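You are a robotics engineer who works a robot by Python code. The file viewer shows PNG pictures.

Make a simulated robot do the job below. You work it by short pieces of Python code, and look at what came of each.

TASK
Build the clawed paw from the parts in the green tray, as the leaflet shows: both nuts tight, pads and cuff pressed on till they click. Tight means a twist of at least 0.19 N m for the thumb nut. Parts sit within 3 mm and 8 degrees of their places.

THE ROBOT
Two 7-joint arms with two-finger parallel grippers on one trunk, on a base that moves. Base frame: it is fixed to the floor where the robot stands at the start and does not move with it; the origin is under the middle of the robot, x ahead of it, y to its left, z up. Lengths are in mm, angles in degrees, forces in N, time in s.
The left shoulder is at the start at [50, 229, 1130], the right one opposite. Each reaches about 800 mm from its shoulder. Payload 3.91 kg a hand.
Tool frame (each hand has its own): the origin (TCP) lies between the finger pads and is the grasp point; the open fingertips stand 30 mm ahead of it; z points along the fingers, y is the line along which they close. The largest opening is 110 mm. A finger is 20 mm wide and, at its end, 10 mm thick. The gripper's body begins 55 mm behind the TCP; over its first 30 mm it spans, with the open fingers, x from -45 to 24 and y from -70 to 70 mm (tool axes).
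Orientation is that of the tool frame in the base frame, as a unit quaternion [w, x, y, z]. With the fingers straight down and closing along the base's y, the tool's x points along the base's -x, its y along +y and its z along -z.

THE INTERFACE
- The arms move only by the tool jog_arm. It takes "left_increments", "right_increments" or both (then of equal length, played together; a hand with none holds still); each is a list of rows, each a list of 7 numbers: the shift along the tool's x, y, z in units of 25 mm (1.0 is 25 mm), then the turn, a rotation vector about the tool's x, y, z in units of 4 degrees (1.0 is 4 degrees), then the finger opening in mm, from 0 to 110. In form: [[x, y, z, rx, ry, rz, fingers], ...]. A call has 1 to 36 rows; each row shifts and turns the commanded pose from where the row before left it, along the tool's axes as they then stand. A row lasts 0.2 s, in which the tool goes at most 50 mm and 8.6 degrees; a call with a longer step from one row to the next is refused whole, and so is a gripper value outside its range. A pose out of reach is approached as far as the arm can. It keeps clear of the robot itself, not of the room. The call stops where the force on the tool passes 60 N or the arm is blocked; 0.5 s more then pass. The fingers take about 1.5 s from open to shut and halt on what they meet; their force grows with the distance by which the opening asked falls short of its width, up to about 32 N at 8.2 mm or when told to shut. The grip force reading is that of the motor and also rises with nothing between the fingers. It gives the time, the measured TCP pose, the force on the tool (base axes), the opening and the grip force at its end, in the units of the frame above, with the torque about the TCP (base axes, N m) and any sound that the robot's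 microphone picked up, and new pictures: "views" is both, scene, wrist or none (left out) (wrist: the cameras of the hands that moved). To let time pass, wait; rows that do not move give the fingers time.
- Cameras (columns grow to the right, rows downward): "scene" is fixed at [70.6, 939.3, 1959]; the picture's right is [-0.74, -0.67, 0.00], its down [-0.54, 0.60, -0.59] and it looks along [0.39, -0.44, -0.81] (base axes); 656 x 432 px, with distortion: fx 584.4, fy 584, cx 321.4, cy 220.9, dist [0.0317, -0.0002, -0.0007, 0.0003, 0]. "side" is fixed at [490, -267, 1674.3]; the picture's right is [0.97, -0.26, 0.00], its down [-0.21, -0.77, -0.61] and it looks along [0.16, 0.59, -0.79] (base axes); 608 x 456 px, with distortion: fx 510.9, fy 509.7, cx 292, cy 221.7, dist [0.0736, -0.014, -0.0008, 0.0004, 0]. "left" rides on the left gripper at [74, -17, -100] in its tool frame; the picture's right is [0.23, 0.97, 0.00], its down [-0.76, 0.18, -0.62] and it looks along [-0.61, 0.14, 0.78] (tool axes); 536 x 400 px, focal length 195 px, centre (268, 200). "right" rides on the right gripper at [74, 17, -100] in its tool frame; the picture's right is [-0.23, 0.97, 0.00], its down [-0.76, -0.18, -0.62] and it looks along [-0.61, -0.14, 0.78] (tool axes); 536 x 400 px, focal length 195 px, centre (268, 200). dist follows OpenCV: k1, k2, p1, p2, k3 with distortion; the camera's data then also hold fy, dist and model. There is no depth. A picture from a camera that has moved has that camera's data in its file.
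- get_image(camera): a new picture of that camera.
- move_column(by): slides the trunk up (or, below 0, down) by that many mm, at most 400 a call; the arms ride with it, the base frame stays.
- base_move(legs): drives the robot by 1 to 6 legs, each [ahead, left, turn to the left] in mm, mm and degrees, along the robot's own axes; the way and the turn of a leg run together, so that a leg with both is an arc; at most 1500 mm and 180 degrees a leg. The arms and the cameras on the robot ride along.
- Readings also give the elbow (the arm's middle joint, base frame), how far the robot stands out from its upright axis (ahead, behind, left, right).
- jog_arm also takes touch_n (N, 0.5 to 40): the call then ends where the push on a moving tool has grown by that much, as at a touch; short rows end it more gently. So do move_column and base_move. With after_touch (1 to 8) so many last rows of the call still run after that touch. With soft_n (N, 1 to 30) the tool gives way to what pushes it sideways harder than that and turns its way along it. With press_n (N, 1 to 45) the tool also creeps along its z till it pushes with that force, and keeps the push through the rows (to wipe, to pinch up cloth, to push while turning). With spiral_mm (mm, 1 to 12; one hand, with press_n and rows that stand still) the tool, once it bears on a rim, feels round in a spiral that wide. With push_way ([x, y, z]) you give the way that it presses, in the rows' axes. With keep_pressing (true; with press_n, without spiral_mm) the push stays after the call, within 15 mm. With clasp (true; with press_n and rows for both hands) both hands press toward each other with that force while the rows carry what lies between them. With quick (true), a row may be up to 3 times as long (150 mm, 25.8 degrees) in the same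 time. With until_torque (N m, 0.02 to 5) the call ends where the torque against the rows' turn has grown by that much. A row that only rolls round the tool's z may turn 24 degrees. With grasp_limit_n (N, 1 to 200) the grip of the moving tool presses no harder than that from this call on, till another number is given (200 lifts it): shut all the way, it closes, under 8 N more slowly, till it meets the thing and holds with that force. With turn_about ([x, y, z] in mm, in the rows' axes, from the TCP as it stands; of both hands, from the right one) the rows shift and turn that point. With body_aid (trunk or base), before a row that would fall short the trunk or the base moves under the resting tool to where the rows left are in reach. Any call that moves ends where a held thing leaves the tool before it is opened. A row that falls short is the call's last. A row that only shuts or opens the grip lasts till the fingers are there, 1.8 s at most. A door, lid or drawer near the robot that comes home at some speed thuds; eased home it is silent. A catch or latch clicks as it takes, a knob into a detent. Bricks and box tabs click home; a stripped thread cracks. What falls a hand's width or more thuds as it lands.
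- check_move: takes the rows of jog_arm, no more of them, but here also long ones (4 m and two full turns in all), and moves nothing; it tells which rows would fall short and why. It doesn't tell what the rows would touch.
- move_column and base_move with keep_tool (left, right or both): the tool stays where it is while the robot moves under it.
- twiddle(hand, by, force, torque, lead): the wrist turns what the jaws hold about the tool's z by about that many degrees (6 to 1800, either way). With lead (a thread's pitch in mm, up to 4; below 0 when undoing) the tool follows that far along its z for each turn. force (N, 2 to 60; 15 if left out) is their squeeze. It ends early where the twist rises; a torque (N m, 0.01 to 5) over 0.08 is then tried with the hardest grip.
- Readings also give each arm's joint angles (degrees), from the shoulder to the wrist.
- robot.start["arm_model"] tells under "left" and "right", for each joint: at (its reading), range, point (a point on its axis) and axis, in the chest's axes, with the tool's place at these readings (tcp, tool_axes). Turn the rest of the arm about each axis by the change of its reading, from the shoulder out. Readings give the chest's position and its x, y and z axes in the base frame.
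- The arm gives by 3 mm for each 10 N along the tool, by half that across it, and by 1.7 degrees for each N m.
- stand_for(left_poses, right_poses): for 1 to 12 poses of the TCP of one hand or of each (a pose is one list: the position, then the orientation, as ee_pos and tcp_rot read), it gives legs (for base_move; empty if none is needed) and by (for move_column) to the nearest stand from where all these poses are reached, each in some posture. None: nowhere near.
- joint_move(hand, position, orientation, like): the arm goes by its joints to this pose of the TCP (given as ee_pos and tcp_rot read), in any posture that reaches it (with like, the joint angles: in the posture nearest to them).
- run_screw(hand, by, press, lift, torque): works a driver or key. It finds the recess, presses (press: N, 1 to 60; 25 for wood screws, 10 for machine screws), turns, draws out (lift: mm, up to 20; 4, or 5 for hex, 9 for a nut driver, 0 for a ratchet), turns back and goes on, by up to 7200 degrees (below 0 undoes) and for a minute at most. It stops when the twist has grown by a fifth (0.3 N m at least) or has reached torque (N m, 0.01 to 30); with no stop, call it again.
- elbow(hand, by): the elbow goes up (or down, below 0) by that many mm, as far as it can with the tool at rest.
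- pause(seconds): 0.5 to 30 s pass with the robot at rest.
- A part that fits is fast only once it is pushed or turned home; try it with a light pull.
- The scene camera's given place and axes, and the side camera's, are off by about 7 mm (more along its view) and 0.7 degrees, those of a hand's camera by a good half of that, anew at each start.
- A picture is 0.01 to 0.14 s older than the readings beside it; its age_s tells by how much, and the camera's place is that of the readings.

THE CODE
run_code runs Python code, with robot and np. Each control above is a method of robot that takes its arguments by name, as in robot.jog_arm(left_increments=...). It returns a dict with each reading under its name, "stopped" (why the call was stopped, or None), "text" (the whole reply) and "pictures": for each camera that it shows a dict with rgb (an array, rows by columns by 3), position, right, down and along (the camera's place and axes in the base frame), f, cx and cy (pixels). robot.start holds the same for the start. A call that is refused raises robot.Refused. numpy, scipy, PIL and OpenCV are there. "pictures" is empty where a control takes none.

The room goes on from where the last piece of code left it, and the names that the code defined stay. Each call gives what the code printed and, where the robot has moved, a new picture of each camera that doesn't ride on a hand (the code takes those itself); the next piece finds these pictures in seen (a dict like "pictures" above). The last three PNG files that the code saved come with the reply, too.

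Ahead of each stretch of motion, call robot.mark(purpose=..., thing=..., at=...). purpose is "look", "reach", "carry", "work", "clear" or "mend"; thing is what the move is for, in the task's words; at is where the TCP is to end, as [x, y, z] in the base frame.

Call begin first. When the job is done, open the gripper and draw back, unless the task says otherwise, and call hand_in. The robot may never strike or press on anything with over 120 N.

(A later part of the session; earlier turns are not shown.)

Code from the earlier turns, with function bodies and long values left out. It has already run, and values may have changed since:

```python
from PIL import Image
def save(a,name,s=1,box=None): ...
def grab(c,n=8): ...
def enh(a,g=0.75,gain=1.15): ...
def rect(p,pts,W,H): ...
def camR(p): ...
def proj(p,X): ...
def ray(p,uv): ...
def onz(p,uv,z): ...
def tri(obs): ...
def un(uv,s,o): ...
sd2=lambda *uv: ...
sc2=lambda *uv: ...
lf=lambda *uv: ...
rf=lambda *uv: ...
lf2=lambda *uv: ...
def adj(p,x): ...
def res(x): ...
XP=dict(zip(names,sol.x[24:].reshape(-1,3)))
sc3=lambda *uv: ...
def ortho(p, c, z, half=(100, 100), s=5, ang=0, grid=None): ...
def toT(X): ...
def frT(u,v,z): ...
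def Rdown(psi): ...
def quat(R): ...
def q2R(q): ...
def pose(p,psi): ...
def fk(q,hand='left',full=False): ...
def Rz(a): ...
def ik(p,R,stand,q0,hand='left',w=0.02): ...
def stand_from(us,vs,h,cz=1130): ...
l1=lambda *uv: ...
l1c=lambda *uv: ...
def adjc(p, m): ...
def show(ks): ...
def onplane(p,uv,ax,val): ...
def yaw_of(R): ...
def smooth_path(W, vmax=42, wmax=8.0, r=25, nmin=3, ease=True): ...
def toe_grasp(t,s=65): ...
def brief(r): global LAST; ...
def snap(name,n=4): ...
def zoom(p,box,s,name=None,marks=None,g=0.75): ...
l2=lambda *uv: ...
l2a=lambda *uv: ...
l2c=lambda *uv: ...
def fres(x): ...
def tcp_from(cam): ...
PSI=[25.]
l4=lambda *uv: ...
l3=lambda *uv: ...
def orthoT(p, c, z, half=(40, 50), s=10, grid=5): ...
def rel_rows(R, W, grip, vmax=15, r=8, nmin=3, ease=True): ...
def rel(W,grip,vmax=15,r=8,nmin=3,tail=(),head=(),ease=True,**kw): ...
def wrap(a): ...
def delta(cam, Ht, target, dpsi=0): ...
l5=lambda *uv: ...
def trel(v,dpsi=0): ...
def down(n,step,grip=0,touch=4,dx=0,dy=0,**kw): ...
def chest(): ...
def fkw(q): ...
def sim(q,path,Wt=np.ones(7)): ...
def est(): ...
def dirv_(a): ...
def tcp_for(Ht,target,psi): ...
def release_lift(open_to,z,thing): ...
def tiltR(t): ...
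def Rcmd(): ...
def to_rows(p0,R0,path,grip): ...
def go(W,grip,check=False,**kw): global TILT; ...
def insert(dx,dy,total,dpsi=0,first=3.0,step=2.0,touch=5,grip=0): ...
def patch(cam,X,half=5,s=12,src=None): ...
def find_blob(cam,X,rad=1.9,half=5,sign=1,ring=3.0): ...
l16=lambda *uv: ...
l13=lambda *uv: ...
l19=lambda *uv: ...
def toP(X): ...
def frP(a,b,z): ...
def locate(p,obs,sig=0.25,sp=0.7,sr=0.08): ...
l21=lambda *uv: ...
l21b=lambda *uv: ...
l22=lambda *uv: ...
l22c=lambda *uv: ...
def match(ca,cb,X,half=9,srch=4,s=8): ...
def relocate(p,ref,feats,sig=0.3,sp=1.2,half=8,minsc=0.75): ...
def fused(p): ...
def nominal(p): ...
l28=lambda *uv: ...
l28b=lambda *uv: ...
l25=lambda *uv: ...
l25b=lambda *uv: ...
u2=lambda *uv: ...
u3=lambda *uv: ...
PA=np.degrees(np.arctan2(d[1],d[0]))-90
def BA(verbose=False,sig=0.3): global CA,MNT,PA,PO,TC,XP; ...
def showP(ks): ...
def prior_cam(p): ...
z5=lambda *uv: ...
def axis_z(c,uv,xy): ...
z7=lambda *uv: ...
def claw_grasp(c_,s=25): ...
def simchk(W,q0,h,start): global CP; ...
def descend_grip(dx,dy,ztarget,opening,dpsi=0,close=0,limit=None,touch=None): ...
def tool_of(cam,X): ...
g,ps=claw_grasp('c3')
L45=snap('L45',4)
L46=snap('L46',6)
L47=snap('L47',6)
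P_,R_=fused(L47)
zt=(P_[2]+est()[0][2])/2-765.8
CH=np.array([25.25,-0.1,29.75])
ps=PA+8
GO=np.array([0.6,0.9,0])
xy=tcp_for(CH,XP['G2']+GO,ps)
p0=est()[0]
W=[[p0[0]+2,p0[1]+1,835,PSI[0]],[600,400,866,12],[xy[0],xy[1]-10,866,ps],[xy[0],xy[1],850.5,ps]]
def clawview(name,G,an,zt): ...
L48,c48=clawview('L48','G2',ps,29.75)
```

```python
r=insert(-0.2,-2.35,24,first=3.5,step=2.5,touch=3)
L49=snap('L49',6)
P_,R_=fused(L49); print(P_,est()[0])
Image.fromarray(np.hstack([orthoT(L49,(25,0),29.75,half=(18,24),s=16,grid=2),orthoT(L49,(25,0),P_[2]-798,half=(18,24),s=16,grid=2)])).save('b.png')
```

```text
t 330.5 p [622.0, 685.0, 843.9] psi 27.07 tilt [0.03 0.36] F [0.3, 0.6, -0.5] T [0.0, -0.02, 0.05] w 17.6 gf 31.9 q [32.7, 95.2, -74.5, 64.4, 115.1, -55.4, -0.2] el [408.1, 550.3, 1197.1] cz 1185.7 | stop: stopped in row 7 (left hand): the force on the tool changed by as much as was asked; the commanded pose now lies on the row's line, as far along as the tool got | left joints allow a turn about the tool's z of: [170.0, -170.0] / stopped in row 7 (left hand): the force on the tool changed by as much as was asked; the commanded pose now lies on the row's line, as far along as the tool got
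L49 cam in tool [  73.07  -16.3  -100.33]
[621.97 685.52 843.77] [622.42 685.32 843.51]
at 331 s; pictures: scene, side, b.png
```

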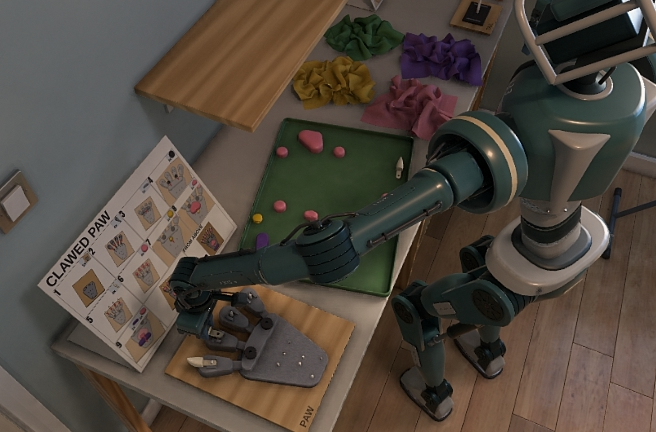

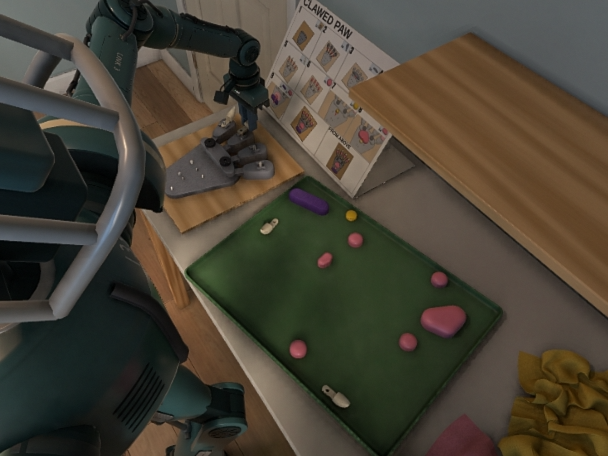

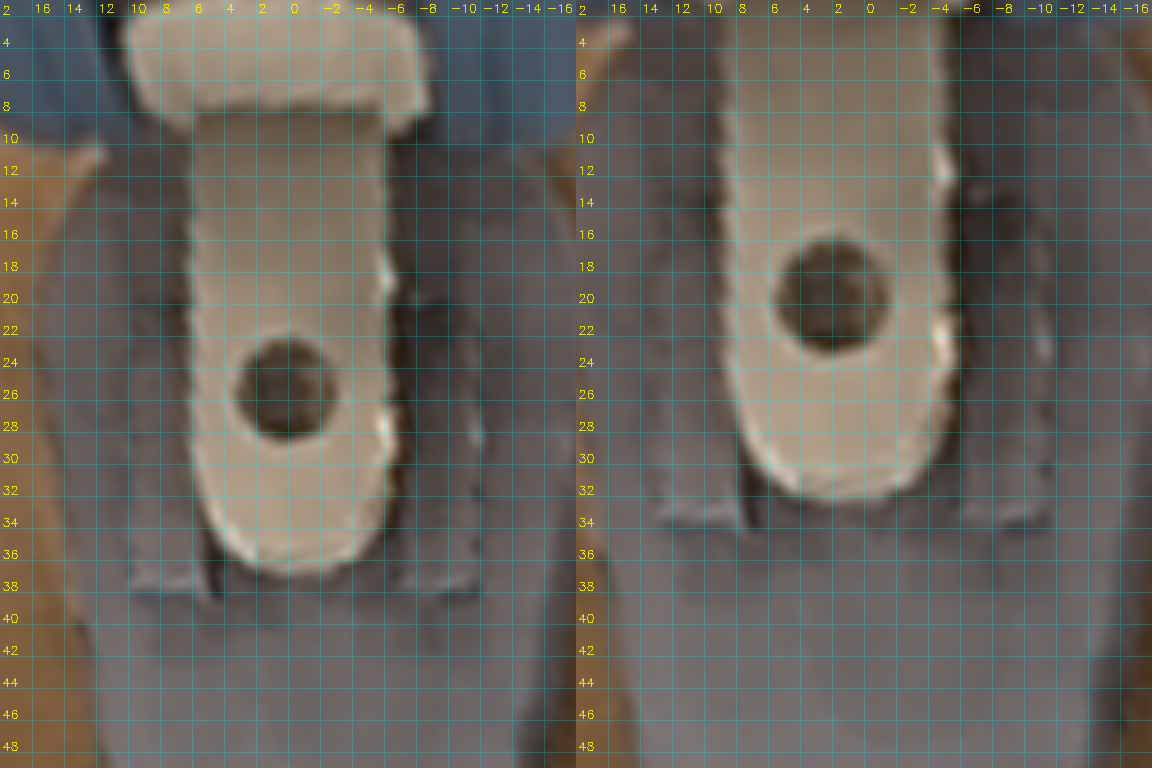

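```python
rows=[[-1.3/25,0.9/25,0,0,0,0,0],[0,0,0.5/25,0,0,0,0],[0,0,1.0/25,0,0,0,0]]+[[0,0,2.5/25,0,0,0,0]]*7
r=brief(robot.jog_arm(left_increments=rows,touch_n=3,views='none'))
L50=snap('L50',6)
P_,R_=fused(L50); print(P_,est()[0])
Image.fromarray(np.hstack([orthoT(L50,(25,0),29.75,half=(18,24),s=16,grid=2),orthoT(L50,(25,0),P_[2]-798,half=(18,24),s=16,grid=2)])).save('b.png')
```

```text
t 333.2 p [623.3, 686.7, 829.5] psi 27.07 tilt [0.03 0.36] F [-0.2, 0.1, 0.2] T [0.05, 0.0, 0.02] w 17.6 gf 32.3 q [32.0, 93.1, -75.0, 62.0, 115.8, -54.5, -1.3] el [413.1, 552.8, 1186.3] cz 1185.7 | stop: stopped in row 10 (left hand): the force on the tool changed by as much as was asked; the commanded pose now lies on the row's line, as far along as the tool got | left joints allow a turn about the tool's z of: [170.0, -170.0] / stopped in row 10 (left hand): the force on the tool changed by as much as was asked; the commanded pose now lies on the row's line, as far along as the tool got
L50 cam in tool [  72.9   -17.73 -101.24]
[623.65 686.65 829.83] [623.41 686.92 829.3 ]
at 333 s; pictures: scene, side, b.png
```

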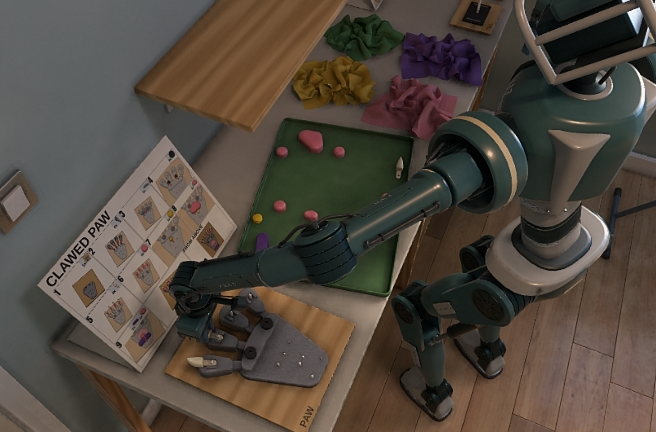

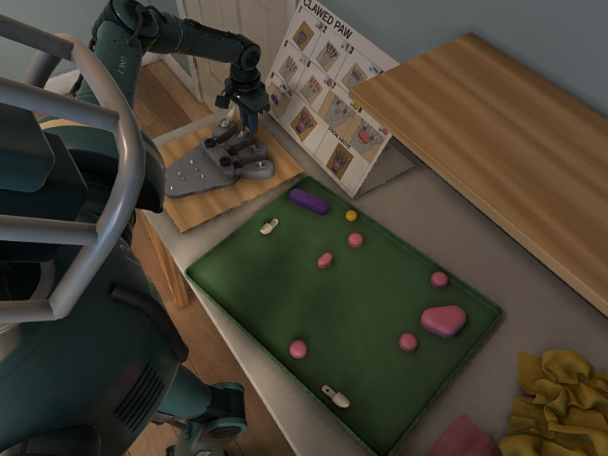

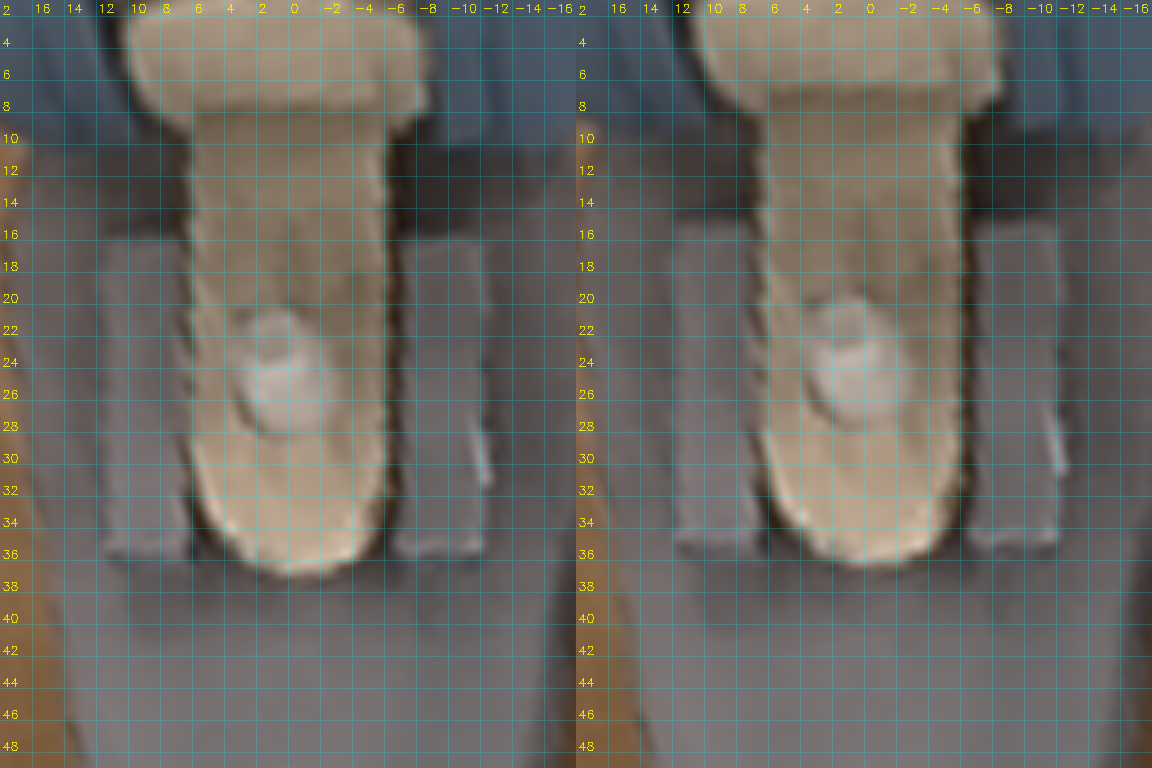

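```python
release_lift(27,880,'claw')
p0=est()[0]
g,ps=claw_grasp('c4'); print(g,ps)
robot.mark(purpose='reach',thing='claw',at=[float(g[0]),float(g[1]),794.5])
SLOW=lambda gr,d=(2.0,1.0): [[0,0,x/25,0,0,0,gr] for x in d]
W=[[p0[0],p0[1],882,PSI[0]],[650,330,866,-15],[g[0],g[1],856,ps],[g[0],g[1],829,ps]]
gr=lambda n: [27 if i<n//2 else 24 for i in range(n)]
rows=go(W,gr,check=True,r=20,tail=SLOW(24))
txt=robot.check_move(left_increments=rows)['text']
if 'every row is in reach' in txt:
    r=go(W,gr,r=20,tail=SLOW(24))
    L51=snap('L51',6); save(enh(L51['rgb']),'a.png',2.5)
    P_,R_=fused(L51); print(P_,est()[0])
    Image.fromarray(np.hstack([orthoT(L51,(5,-5),P_[2]-765.8,half=(35,45),s=9),orthoT(L51,(5,-5),P_[2]-775,half=(35,45),s=9)])).save('b.png')
```

```text
t 333.8 p [623.1, 686.9, 829.5] psi 27.18 tilt [ 0.25 -0.06] F [-0.4, 0.2, 0.1] T [0.02, 0.03, -0.01] w 27.2 gf 0.1 q [32.0, 93.1, -75.2, 61.8, 116.8, -54.3, -2.1] el [413.2, 550.2, 1186.4] cz 1185.7 | stop: None | left joints allow a turn about the tool's z of: [170.0, -170.0]
[634.69   2.99 765.51] -56.386726303379085
22 every row is in reach
t 338.6 p [633.1, 2.4, 826.4] psi -56.36 tilt [ 0.15 -0.21] F [0.6, 0.5, -0.3] T [0.0, 0.01, 0.0] w 24.4 gf 0.0 q [49.2, 22.0, -75.2, 103.8, 52.7, -95.8, 28.7] el [591.2, 300.5, 995.2] cz 1186.0 | stop: None | left joints allow a turn about the tool's z of: [210.0, -170.0]
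L51 cam in tool [  74.59  -16.72 -100.34]
[633.     2.97 826.28] [634.09   3.21 825.92]
at 339 s; pictures: scene, side, a.png, b.png
```

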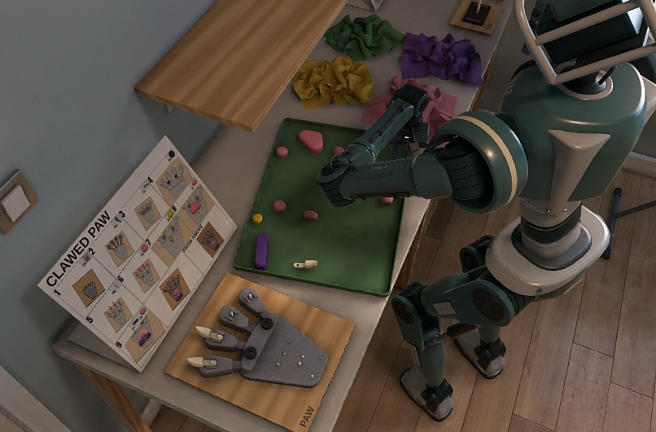

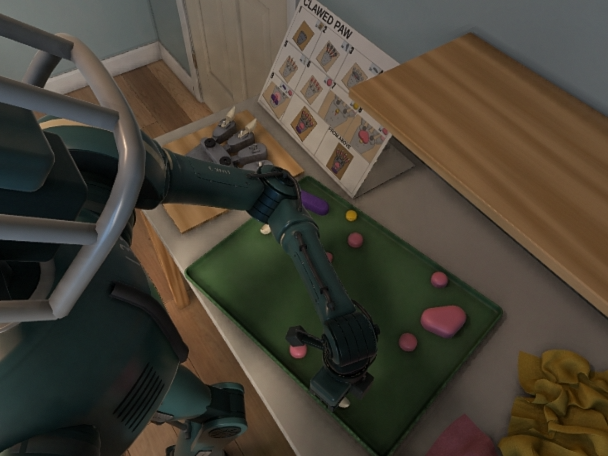

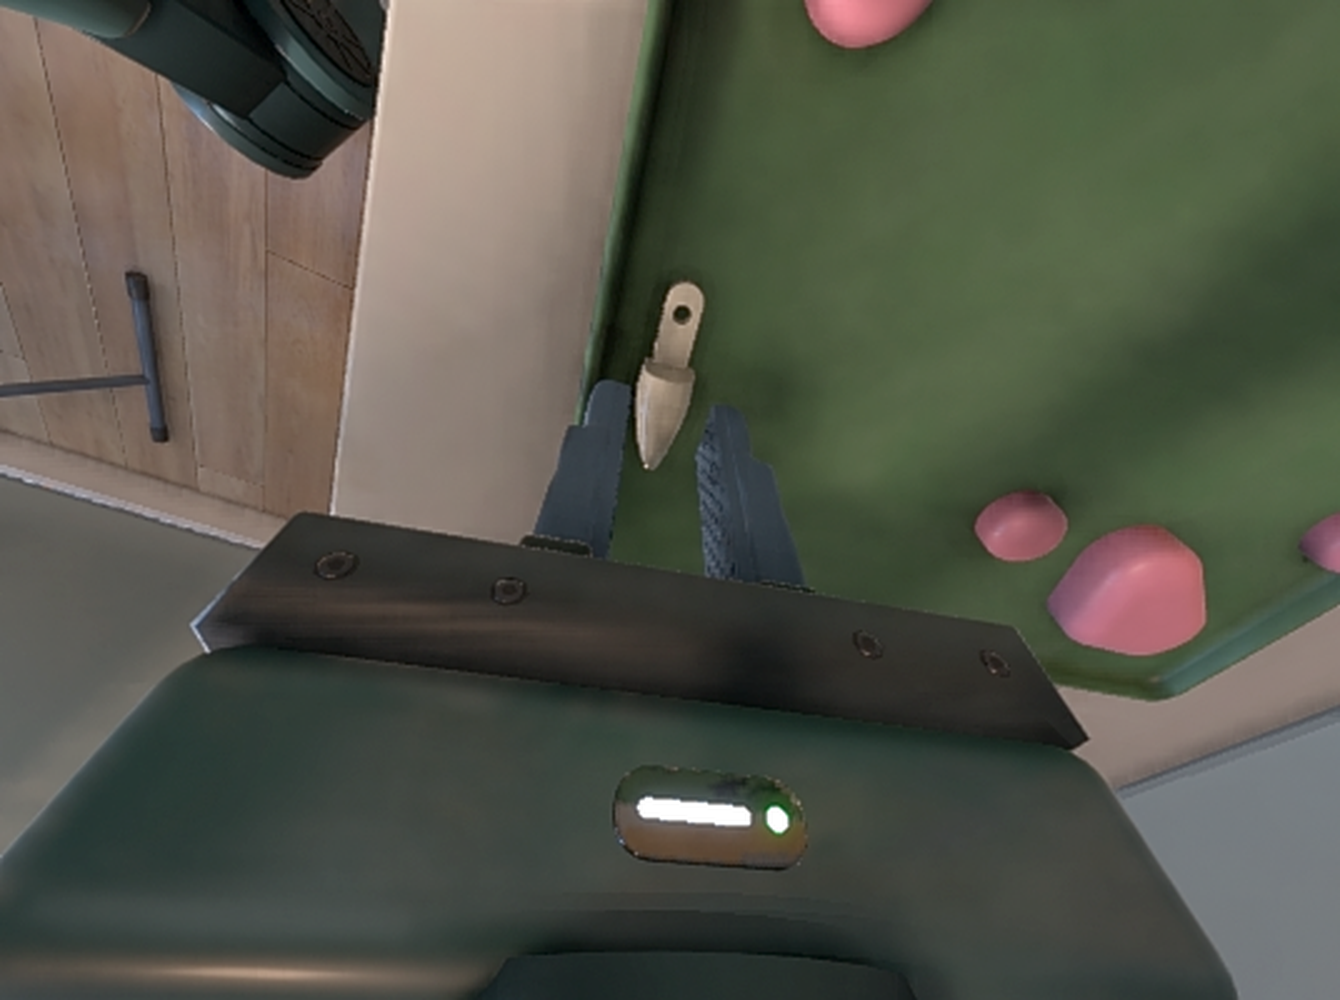

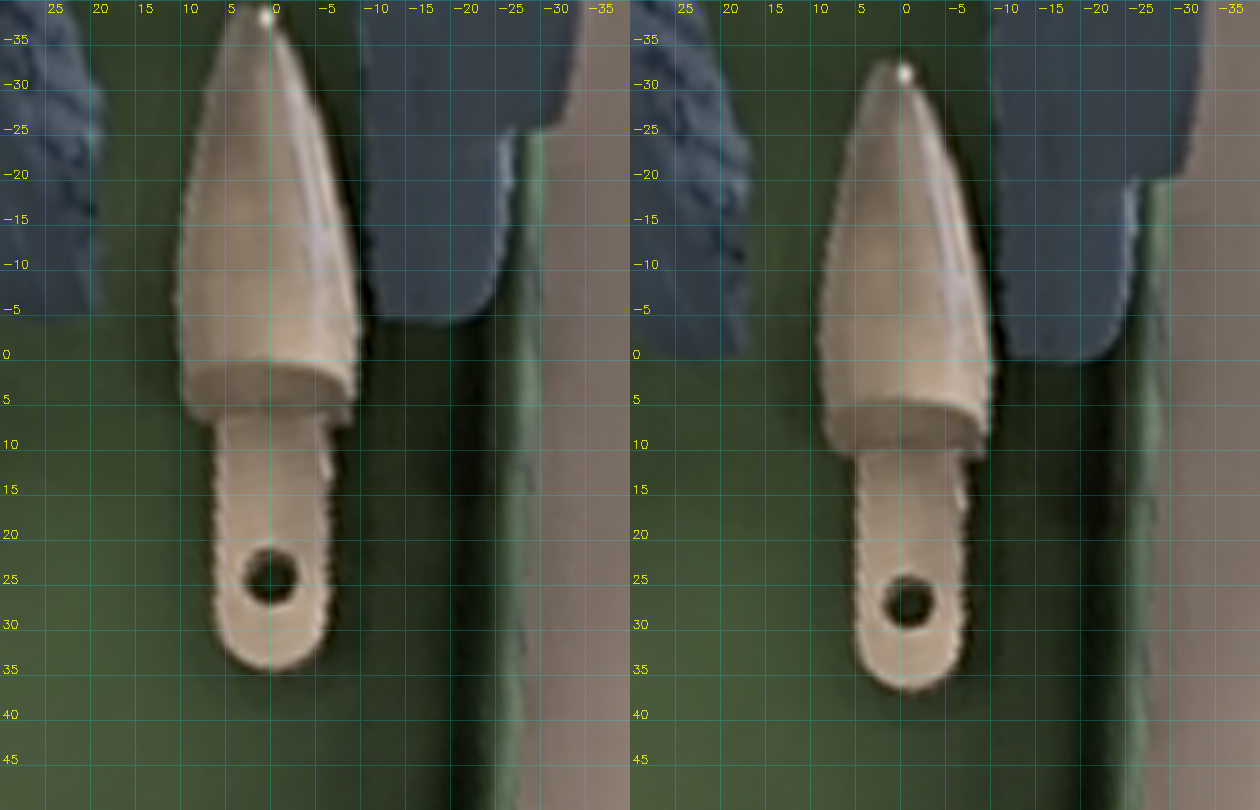

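```python
dz=est()[0][2]-795.2
rows=[[-0.8/25*l,0.9/25*l,dz*f/25,0,0,0,24] for f,l in zip([0.14,0.16,0.16,0.16,0.16,0.14,0.08],[0.7,0.3,0,0,0,0,0])]
r=brief(robot.jog_arm(left_increments=rows,touch_n=4,views='none'))
if not r['stopped']:
    r=brief(robot.jog_arm(left_increments=[[0,0,0,0,0,0,0]],views='none'))
L52=snap('L52',6)
P_,R_=fused(L52); print(P_,est()[0])
zt=(P_[2]+est()[0][2])/2-765.8; print(zt)
Image.fromarray(np.hstack([orthoT(L52,(5,0),zt,half=(30,45),s=10),orthoT(L52,(25,0),zt,half=(12,18),s=25,grid=2)])).save('b.png')
```

```text
t 340.3 p [634.1, 3.2, 795.6] psi -56.36 tilt [ 0.15 -0.21] F [0.4, -0.5, 0.9] T [0.04, 0.0, -0.04] w 24.4 gf 0.0 q [46.9, 21.5, -76.9, 100.0, 50.0, -91.8, 27.0] el [583.2, 300.6, 988.6] cz 1186.0 | stop: None | left joints allow a turn about the tool's z of: [210.0, -180.0]
t 340.9 p [634.0, 3.1, 795.7] psi -56.46 tilt [ 0.3  -0.16] F [0.7, 0.2, 0.8] T [0.01, -0.02, 0.01] w 17.4 gf 31.6 q [46.9, 21.5, -76.9, 100.0, 50.0, -91.8, 27.0] el [583.2, 300.6, 988.6] cz 1186.0 | stop: None | left joints allow a turn about the tool's z of: [210.0, -180.0]
L52 cam in tool [ 73.46 -16.67 -98.44]
[634.19   3.24 794.59] [634.69   3.22 794.78]
28.886077493513767
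at 341 s; pictures: scene, side, b.png
```

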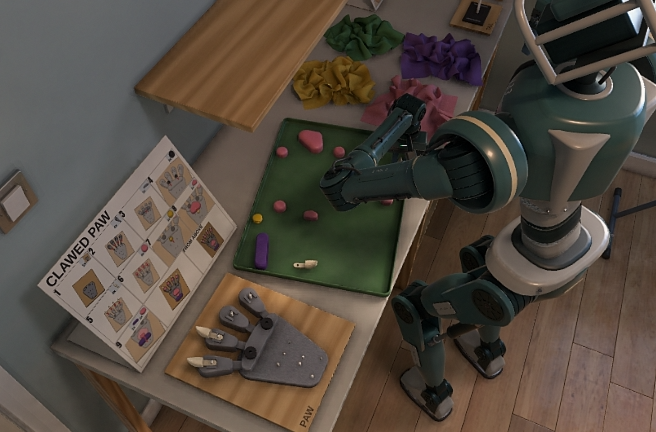

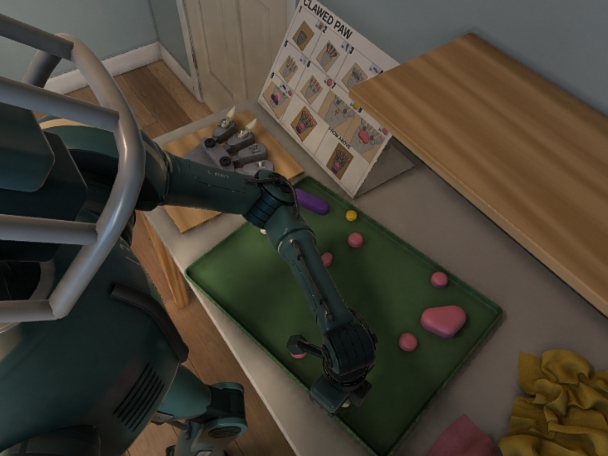

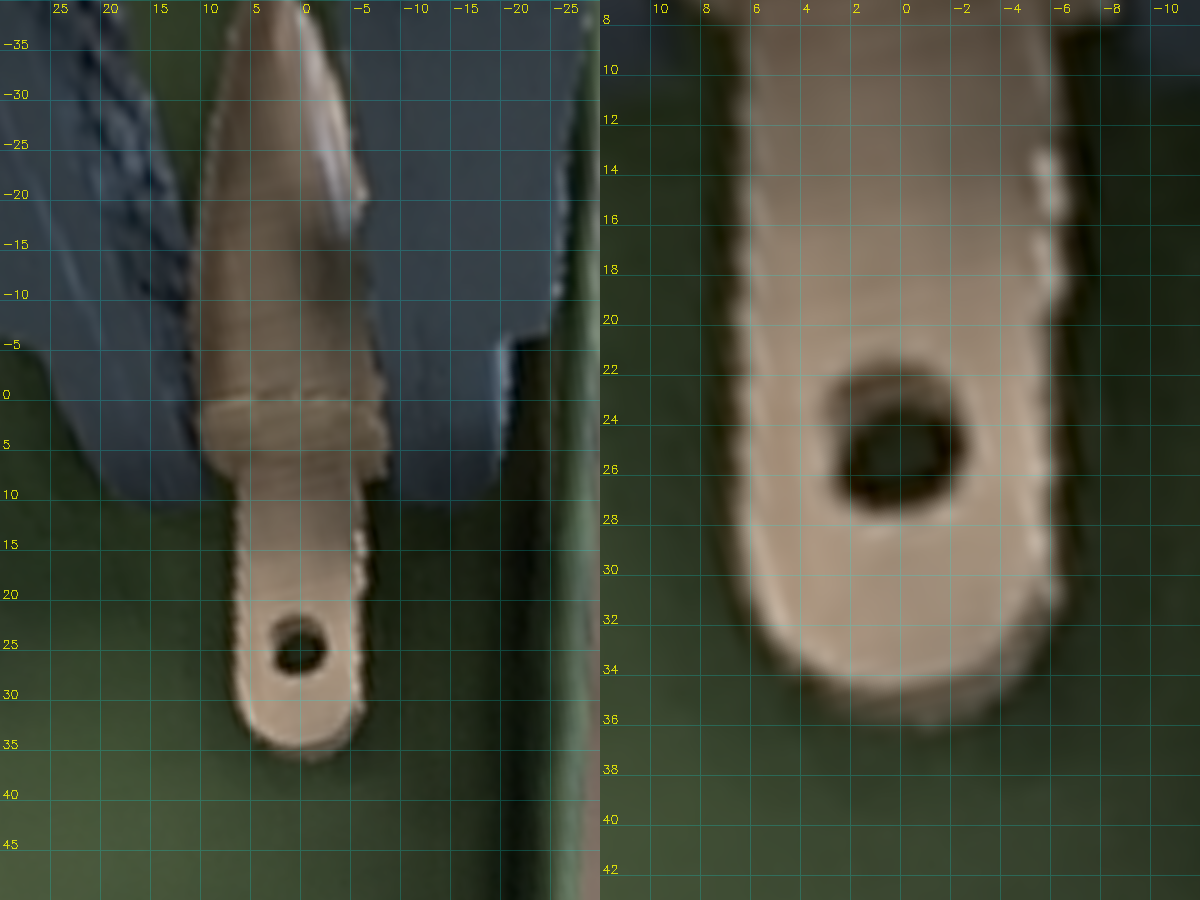

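```python
CH=np.array([24.5,0.25,29.1]); ps=PA-8+0.4
GO=np.array([0.9,0.8,0])
xy=tcp_for(CH,XP['G3']+GO,ps); print(xy)
p0=est()[0]
robot.mark(purpose='carry',thing='claw',at=[float(xy[0]),float(xy[1]),829])
W=[[p0[0]+1,p0[1]+1,842,PSI[0]],[655,300,868,-20],[xy[0],xy[1],874,ps],[xy[0],xy[1],852.5,ps]]
r=go(W,0,r=20,tail=SLOW(0))
L53,c53=clawview('L53','G3',ps,29.1)
Image.fromarray(np.hstack([ortho(c53,XP['G4'],z,half=(16,16),s=14,ang=PA-24,grid=2) for z in (793.5,798,809.8)])).save('c.png')
```

```text
[643.58 625.03]
t 345.3 p [643.8, 625.2, 848.0] psi 11.59 tilt [0.2  0.25] F [0.1, -1.0, -0.1] T [-0.02, -0.02, -0.02] w 17.4 gf 32.3 q [30.3, 96.9, -68.2, 77.7, 106.2, -54.9, -0.9] el [405.6, 549.5, 1204.3] cz 1185.6 | stop: None | left joints allow a turn about the tool's z of: [170.0, -170.0]
L53 cam in tool [ 73.55 -17.44 -99.99]
[643.78 625.12 847.69] [644.15 624.99 847.97]
G in tool [25.9  -0.45 37.52]
at 345 s; pictures: scene, side, a.png, b.png, c.png
```

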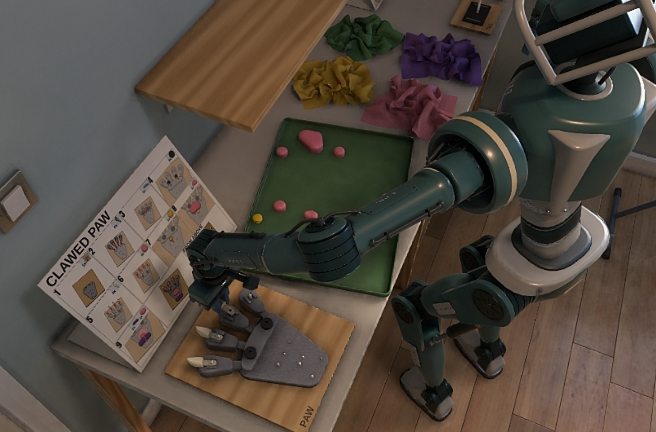

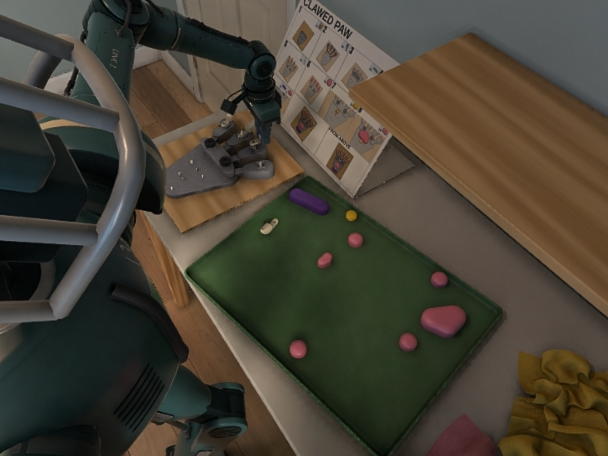

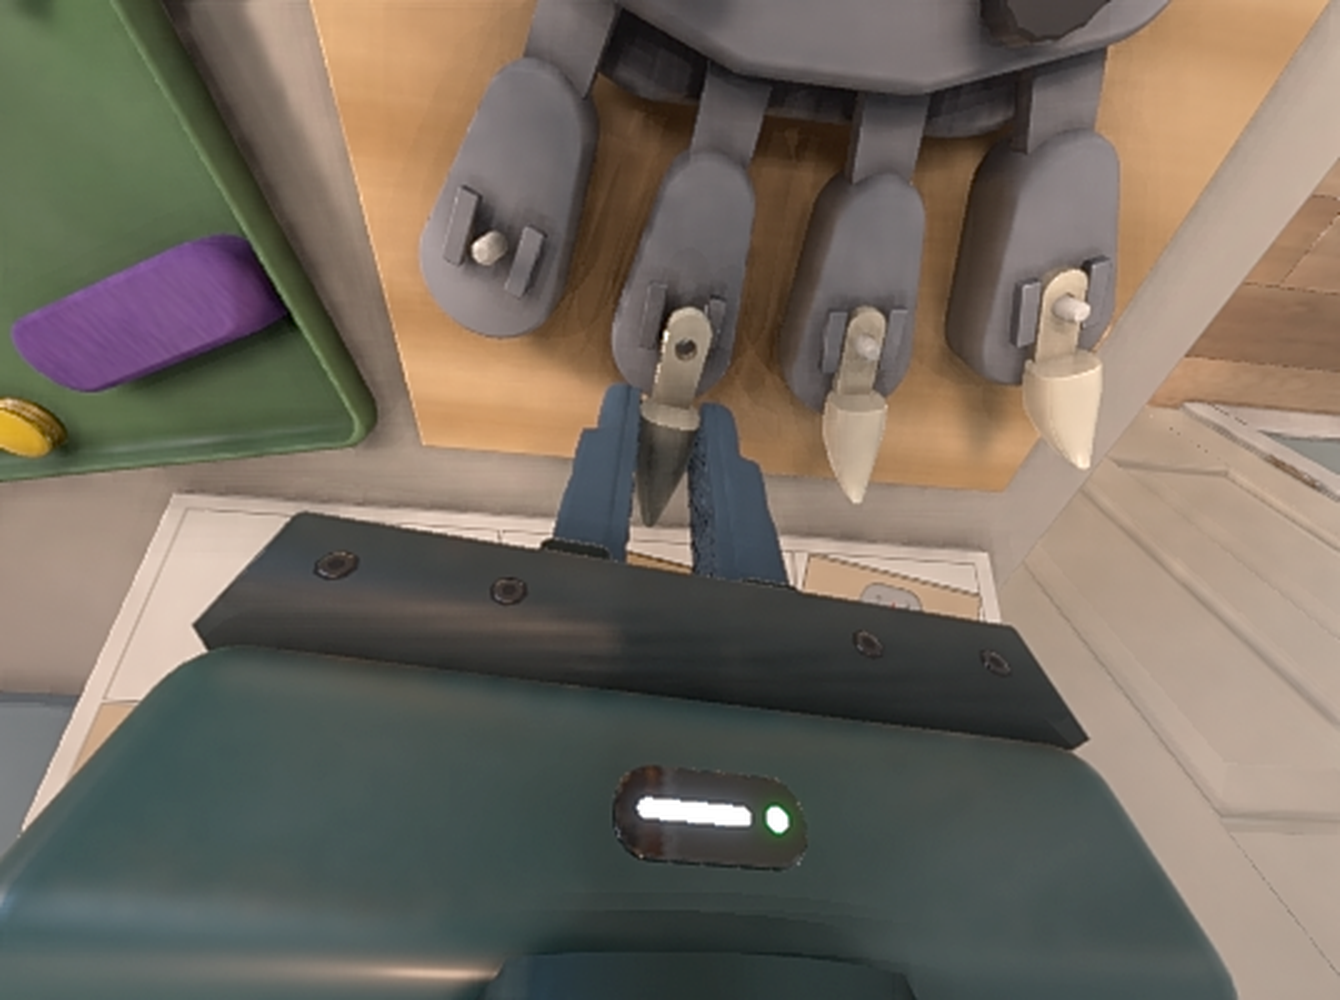

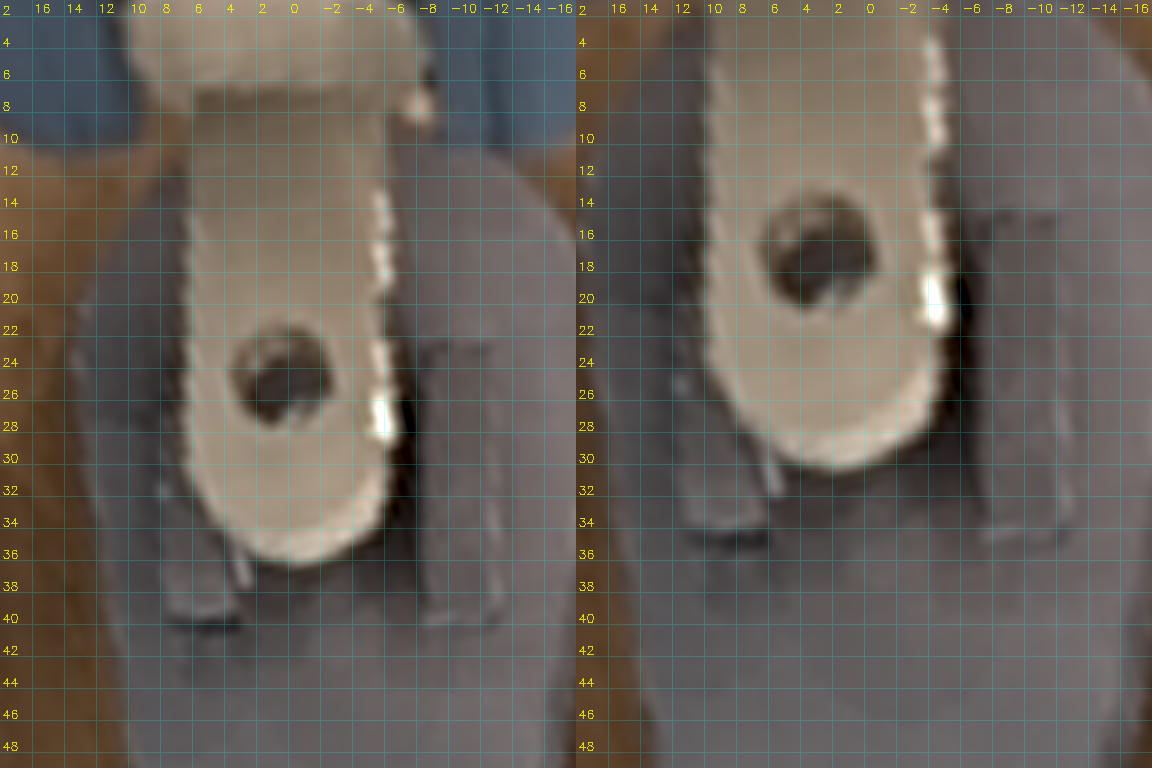

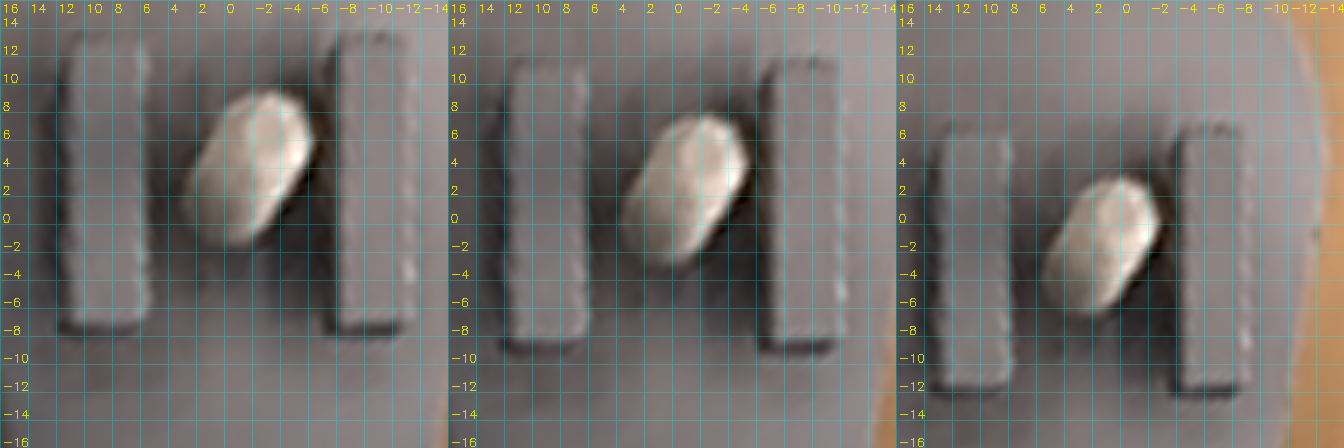

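```python
r=insert(0.1,-0.4,22,dpsi=1.0,first=2.5,step=2.5,touch=3)
L54=snap('L54',6)
P_,R_=fused(L54); print(P_,est()[0])
Image.fromarray(np.hstack([orthoT(L54,(25,0),29.1,half=(18,24),s=16,grid=2),orthoT(L54,(25,0),P_[2]-798,half=(18,24),s=16,grid=2)])).save('b.png')
```

```text
t 348.2 p [643.8, 624.4, 829.7] psi 12.63 tilt [-0.13  0.1 ] F [0.5, -0.8, 0.0] T [0.03, -0.03, 0.0] w 17.4 gf 31.7 q [29.4, 94.5, -69.0, 75.5, 106.3, -53.4, -0.6] el [410.5, 550.1, 1195.0] cz 1185.6 | stop: stopped in row 11 (left hand): the force on the tool changed by as much as was asked; the commanded pose now lies on the row's line, as far along as the tool got | left joints allow a turn about the tool's z of: [170.0, -170.0] / stopped in row 11 (left hand): the force on the tool changed by as much as was asked; the commanded pose now lies on the row's line, as far along as the tool got
L54 cam in tool [ 72.61 -17.98 -99.11]
[644.38 624.06 828.99] [644.06 624.51 829.24]
at 348 s; pictures: scene, side, b.png
```

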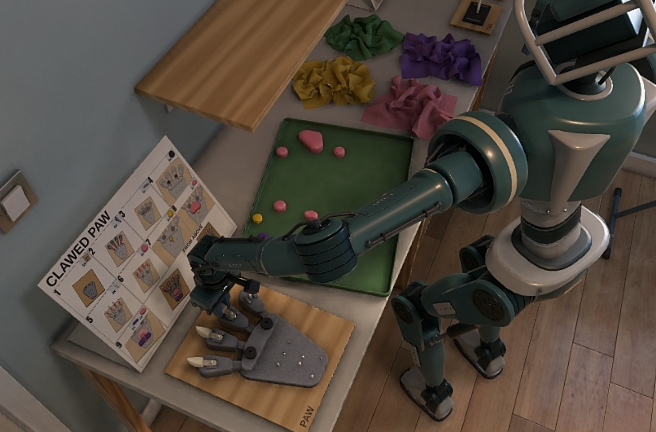

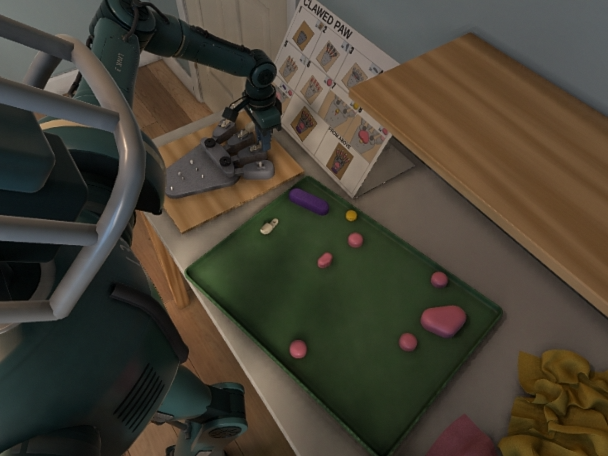

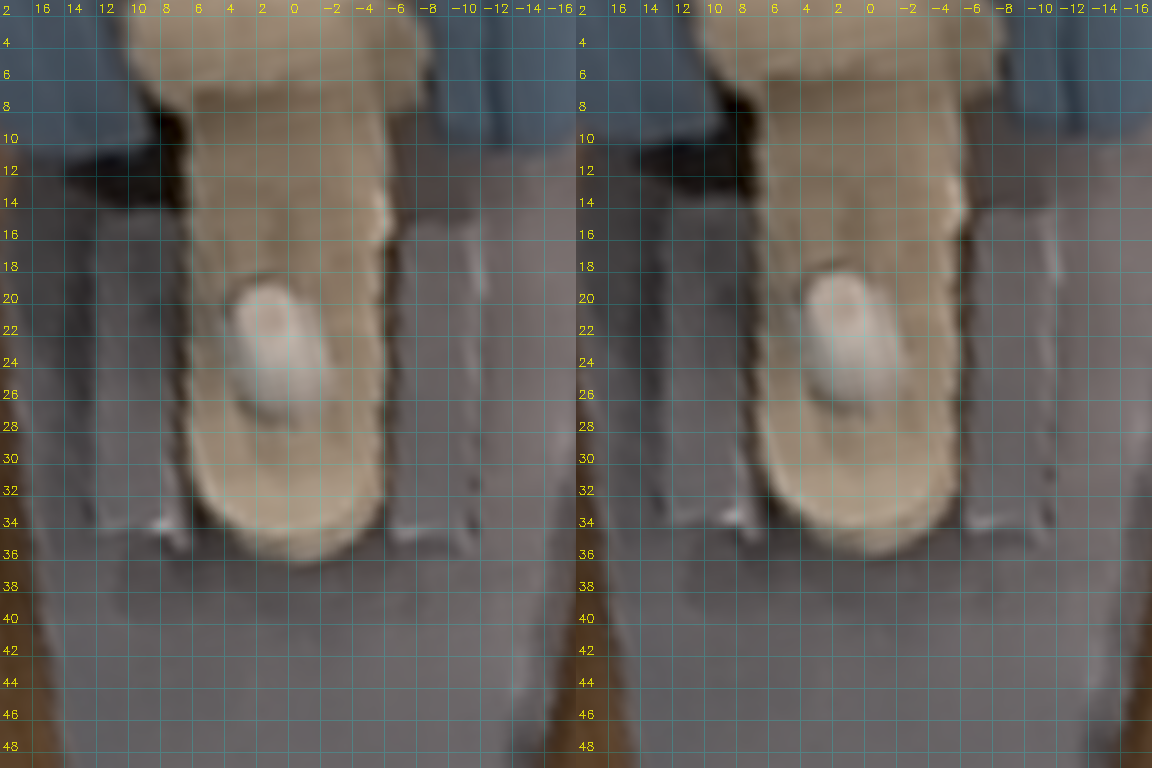

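```python
release_lift(28,880,'claw')
p0=est()[0]
g,ps=claw_grasp('c1'); print(g,ps)
robot.mark(purpose='reach',thing='claw',at=[float(g[0]),float(g[1]),794.5])
W=[[p0[0],p0[1],882,PSI[0]],[g[0],g[1],858,ps+8],[g[0],g[1],829,ps]]
rows=go(W,28,check=True,r=20,tail=SLOW(28))
txt=robot.check_move(left_increments=rows)['text']
if 'every row is in reach' in txt:
    r=go(W,28,r=20,tail=SLOW(28))
    L55=snap('L55',6); save(enh(L55['rgb']),'a.png',2.5)
    P_,R_=fused(L55); print(P_,est()[0])
    Image.fromarray(np.hstack([orthoT(L55,(5,0),P_[2]-765.8,half=(30,45),s=10),orthoT(L55,(5,0),P_[2]-775,half=(30,45),s=10)])).save('b.png')
```

```text
t 348.9 p [642.6, 625.3, 830.0] psi 12.63 tilt [-0.13  0.1 ] F [0.6, -0.3, -0.5] T [0.01, -0.02, -0.01] w 28.3 gf 0.1 q [29.3, 94.6, -69.2, 75.6, 106.4, -53.2, -0.6] el [410.5, 551.4, 1194.1] cz 1185.6 | stop: None | left joints allow a turn about the tool's z of: [170.0, -170.0]
[598.99 399.18 766.21] -142.35875371227849
25 every row is in reach
t 354.1 p [600.2, 398.9, 825.4] psi -142.70 tilt [-0.18 -0.18] F [-0.6, -0.3, -0.5] T [0.02, 0.01, 0.0] w 28.3 gf 0.0 q [24.3, 94.8, -63.8, 120.4, 72.1, -54.2, -99.6] el [415.5, 550.8, 1194.1] cz 1185.6 | stop: None | left joints allow a turn about the tool's z of: [70.0, -270.0]
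L55 cam in tool [  73.17  -17.02 -100.64]
[600.1  398.67 825.47] [600.04 399.   825.44]
at 354 s; pictures: scene, side, a.png, b.png
```

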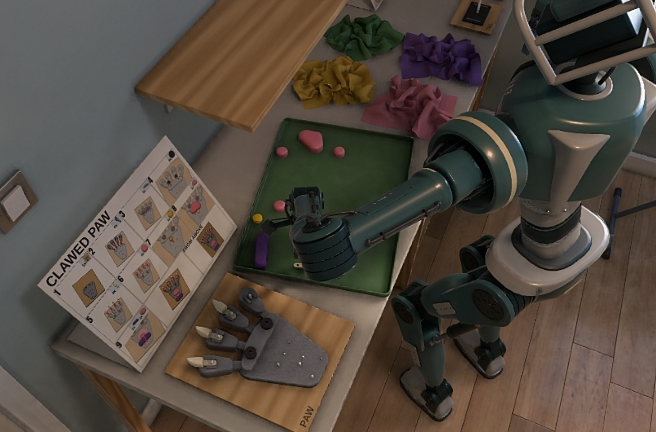

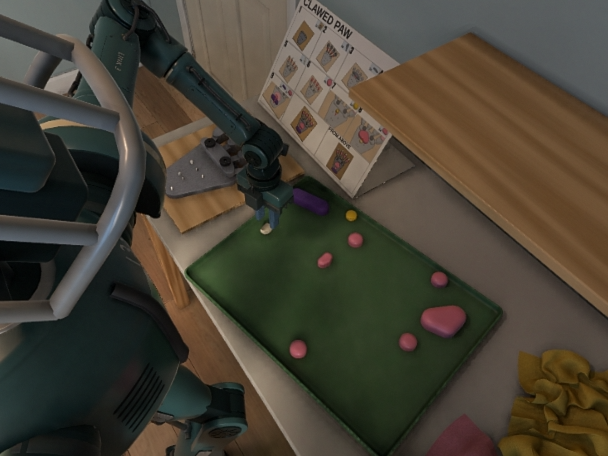

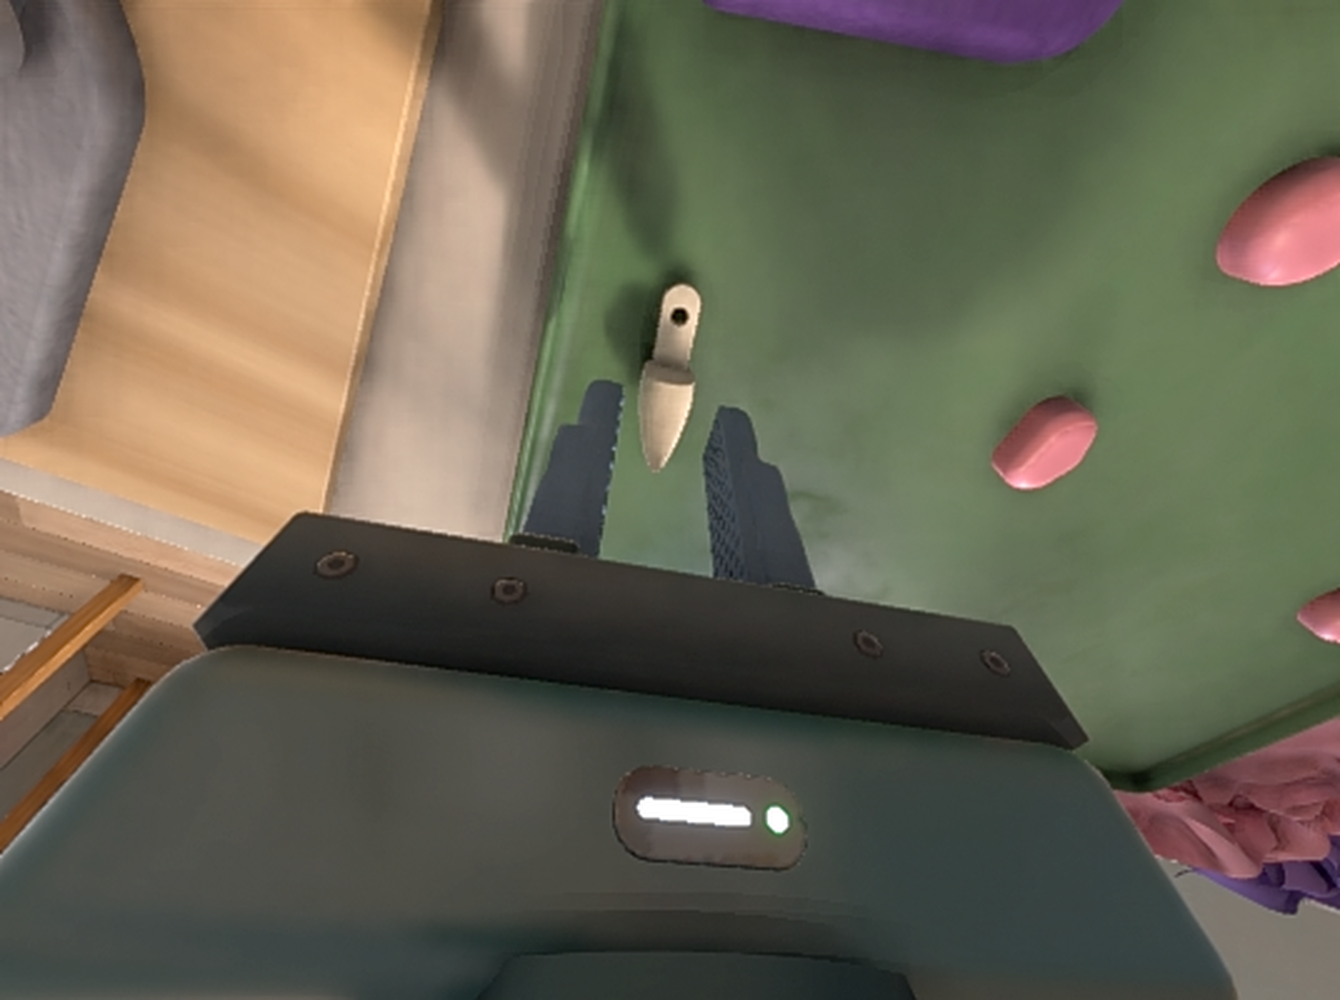

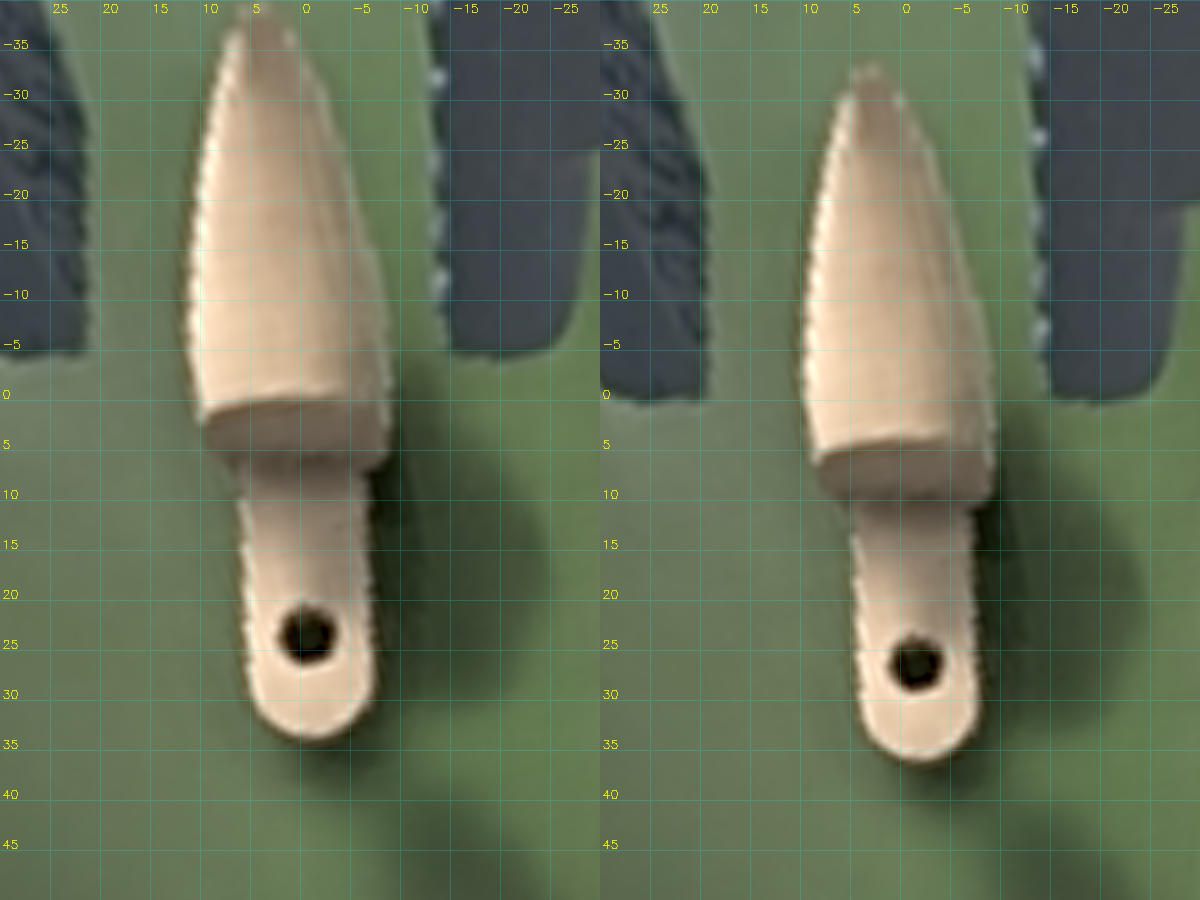

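```python
r=descend_grip(-1.2,0.4,795.0,28,dpsi=2.8)
L56=snap('L56',6)
P_,R_=fused(L56); print(P_,est()[0])
zt=(P_[2]+est()[0][2])/2-765.8; print(zt)
Image.fromarray(np.hstack([orthoT(L56,(5,0),zt,half=(30,45),s=10),orthoT(L56,(25,0),zt,half=(12,18),s=25,grid=2)])).save('b.png')
```

```text
t 355.9 p [598.3, 397.0, 794.4] psi -139.76 tilt [-0.28 -0.23] F [-0.3, 0.0, 0.3] T [0.0, 0.03, 0.02] w 16.9 gf 31.9 q [22.3, 90.5, -65.3, 117.0, 68.0, -52.2, -95.3] el [420.7, 550.4, 1174.2] cz 1185.6 | stop: None | left joints allow a turn about the tool's z of: [70.0, -260.0]
L56 cam in tool [  72.24  -17.72 -102.26]
[597.69 396.76 795.25] [598.74 396.67 794.43]
29.035695981491358
at 356 s; pictures: scene, side, b.png
```

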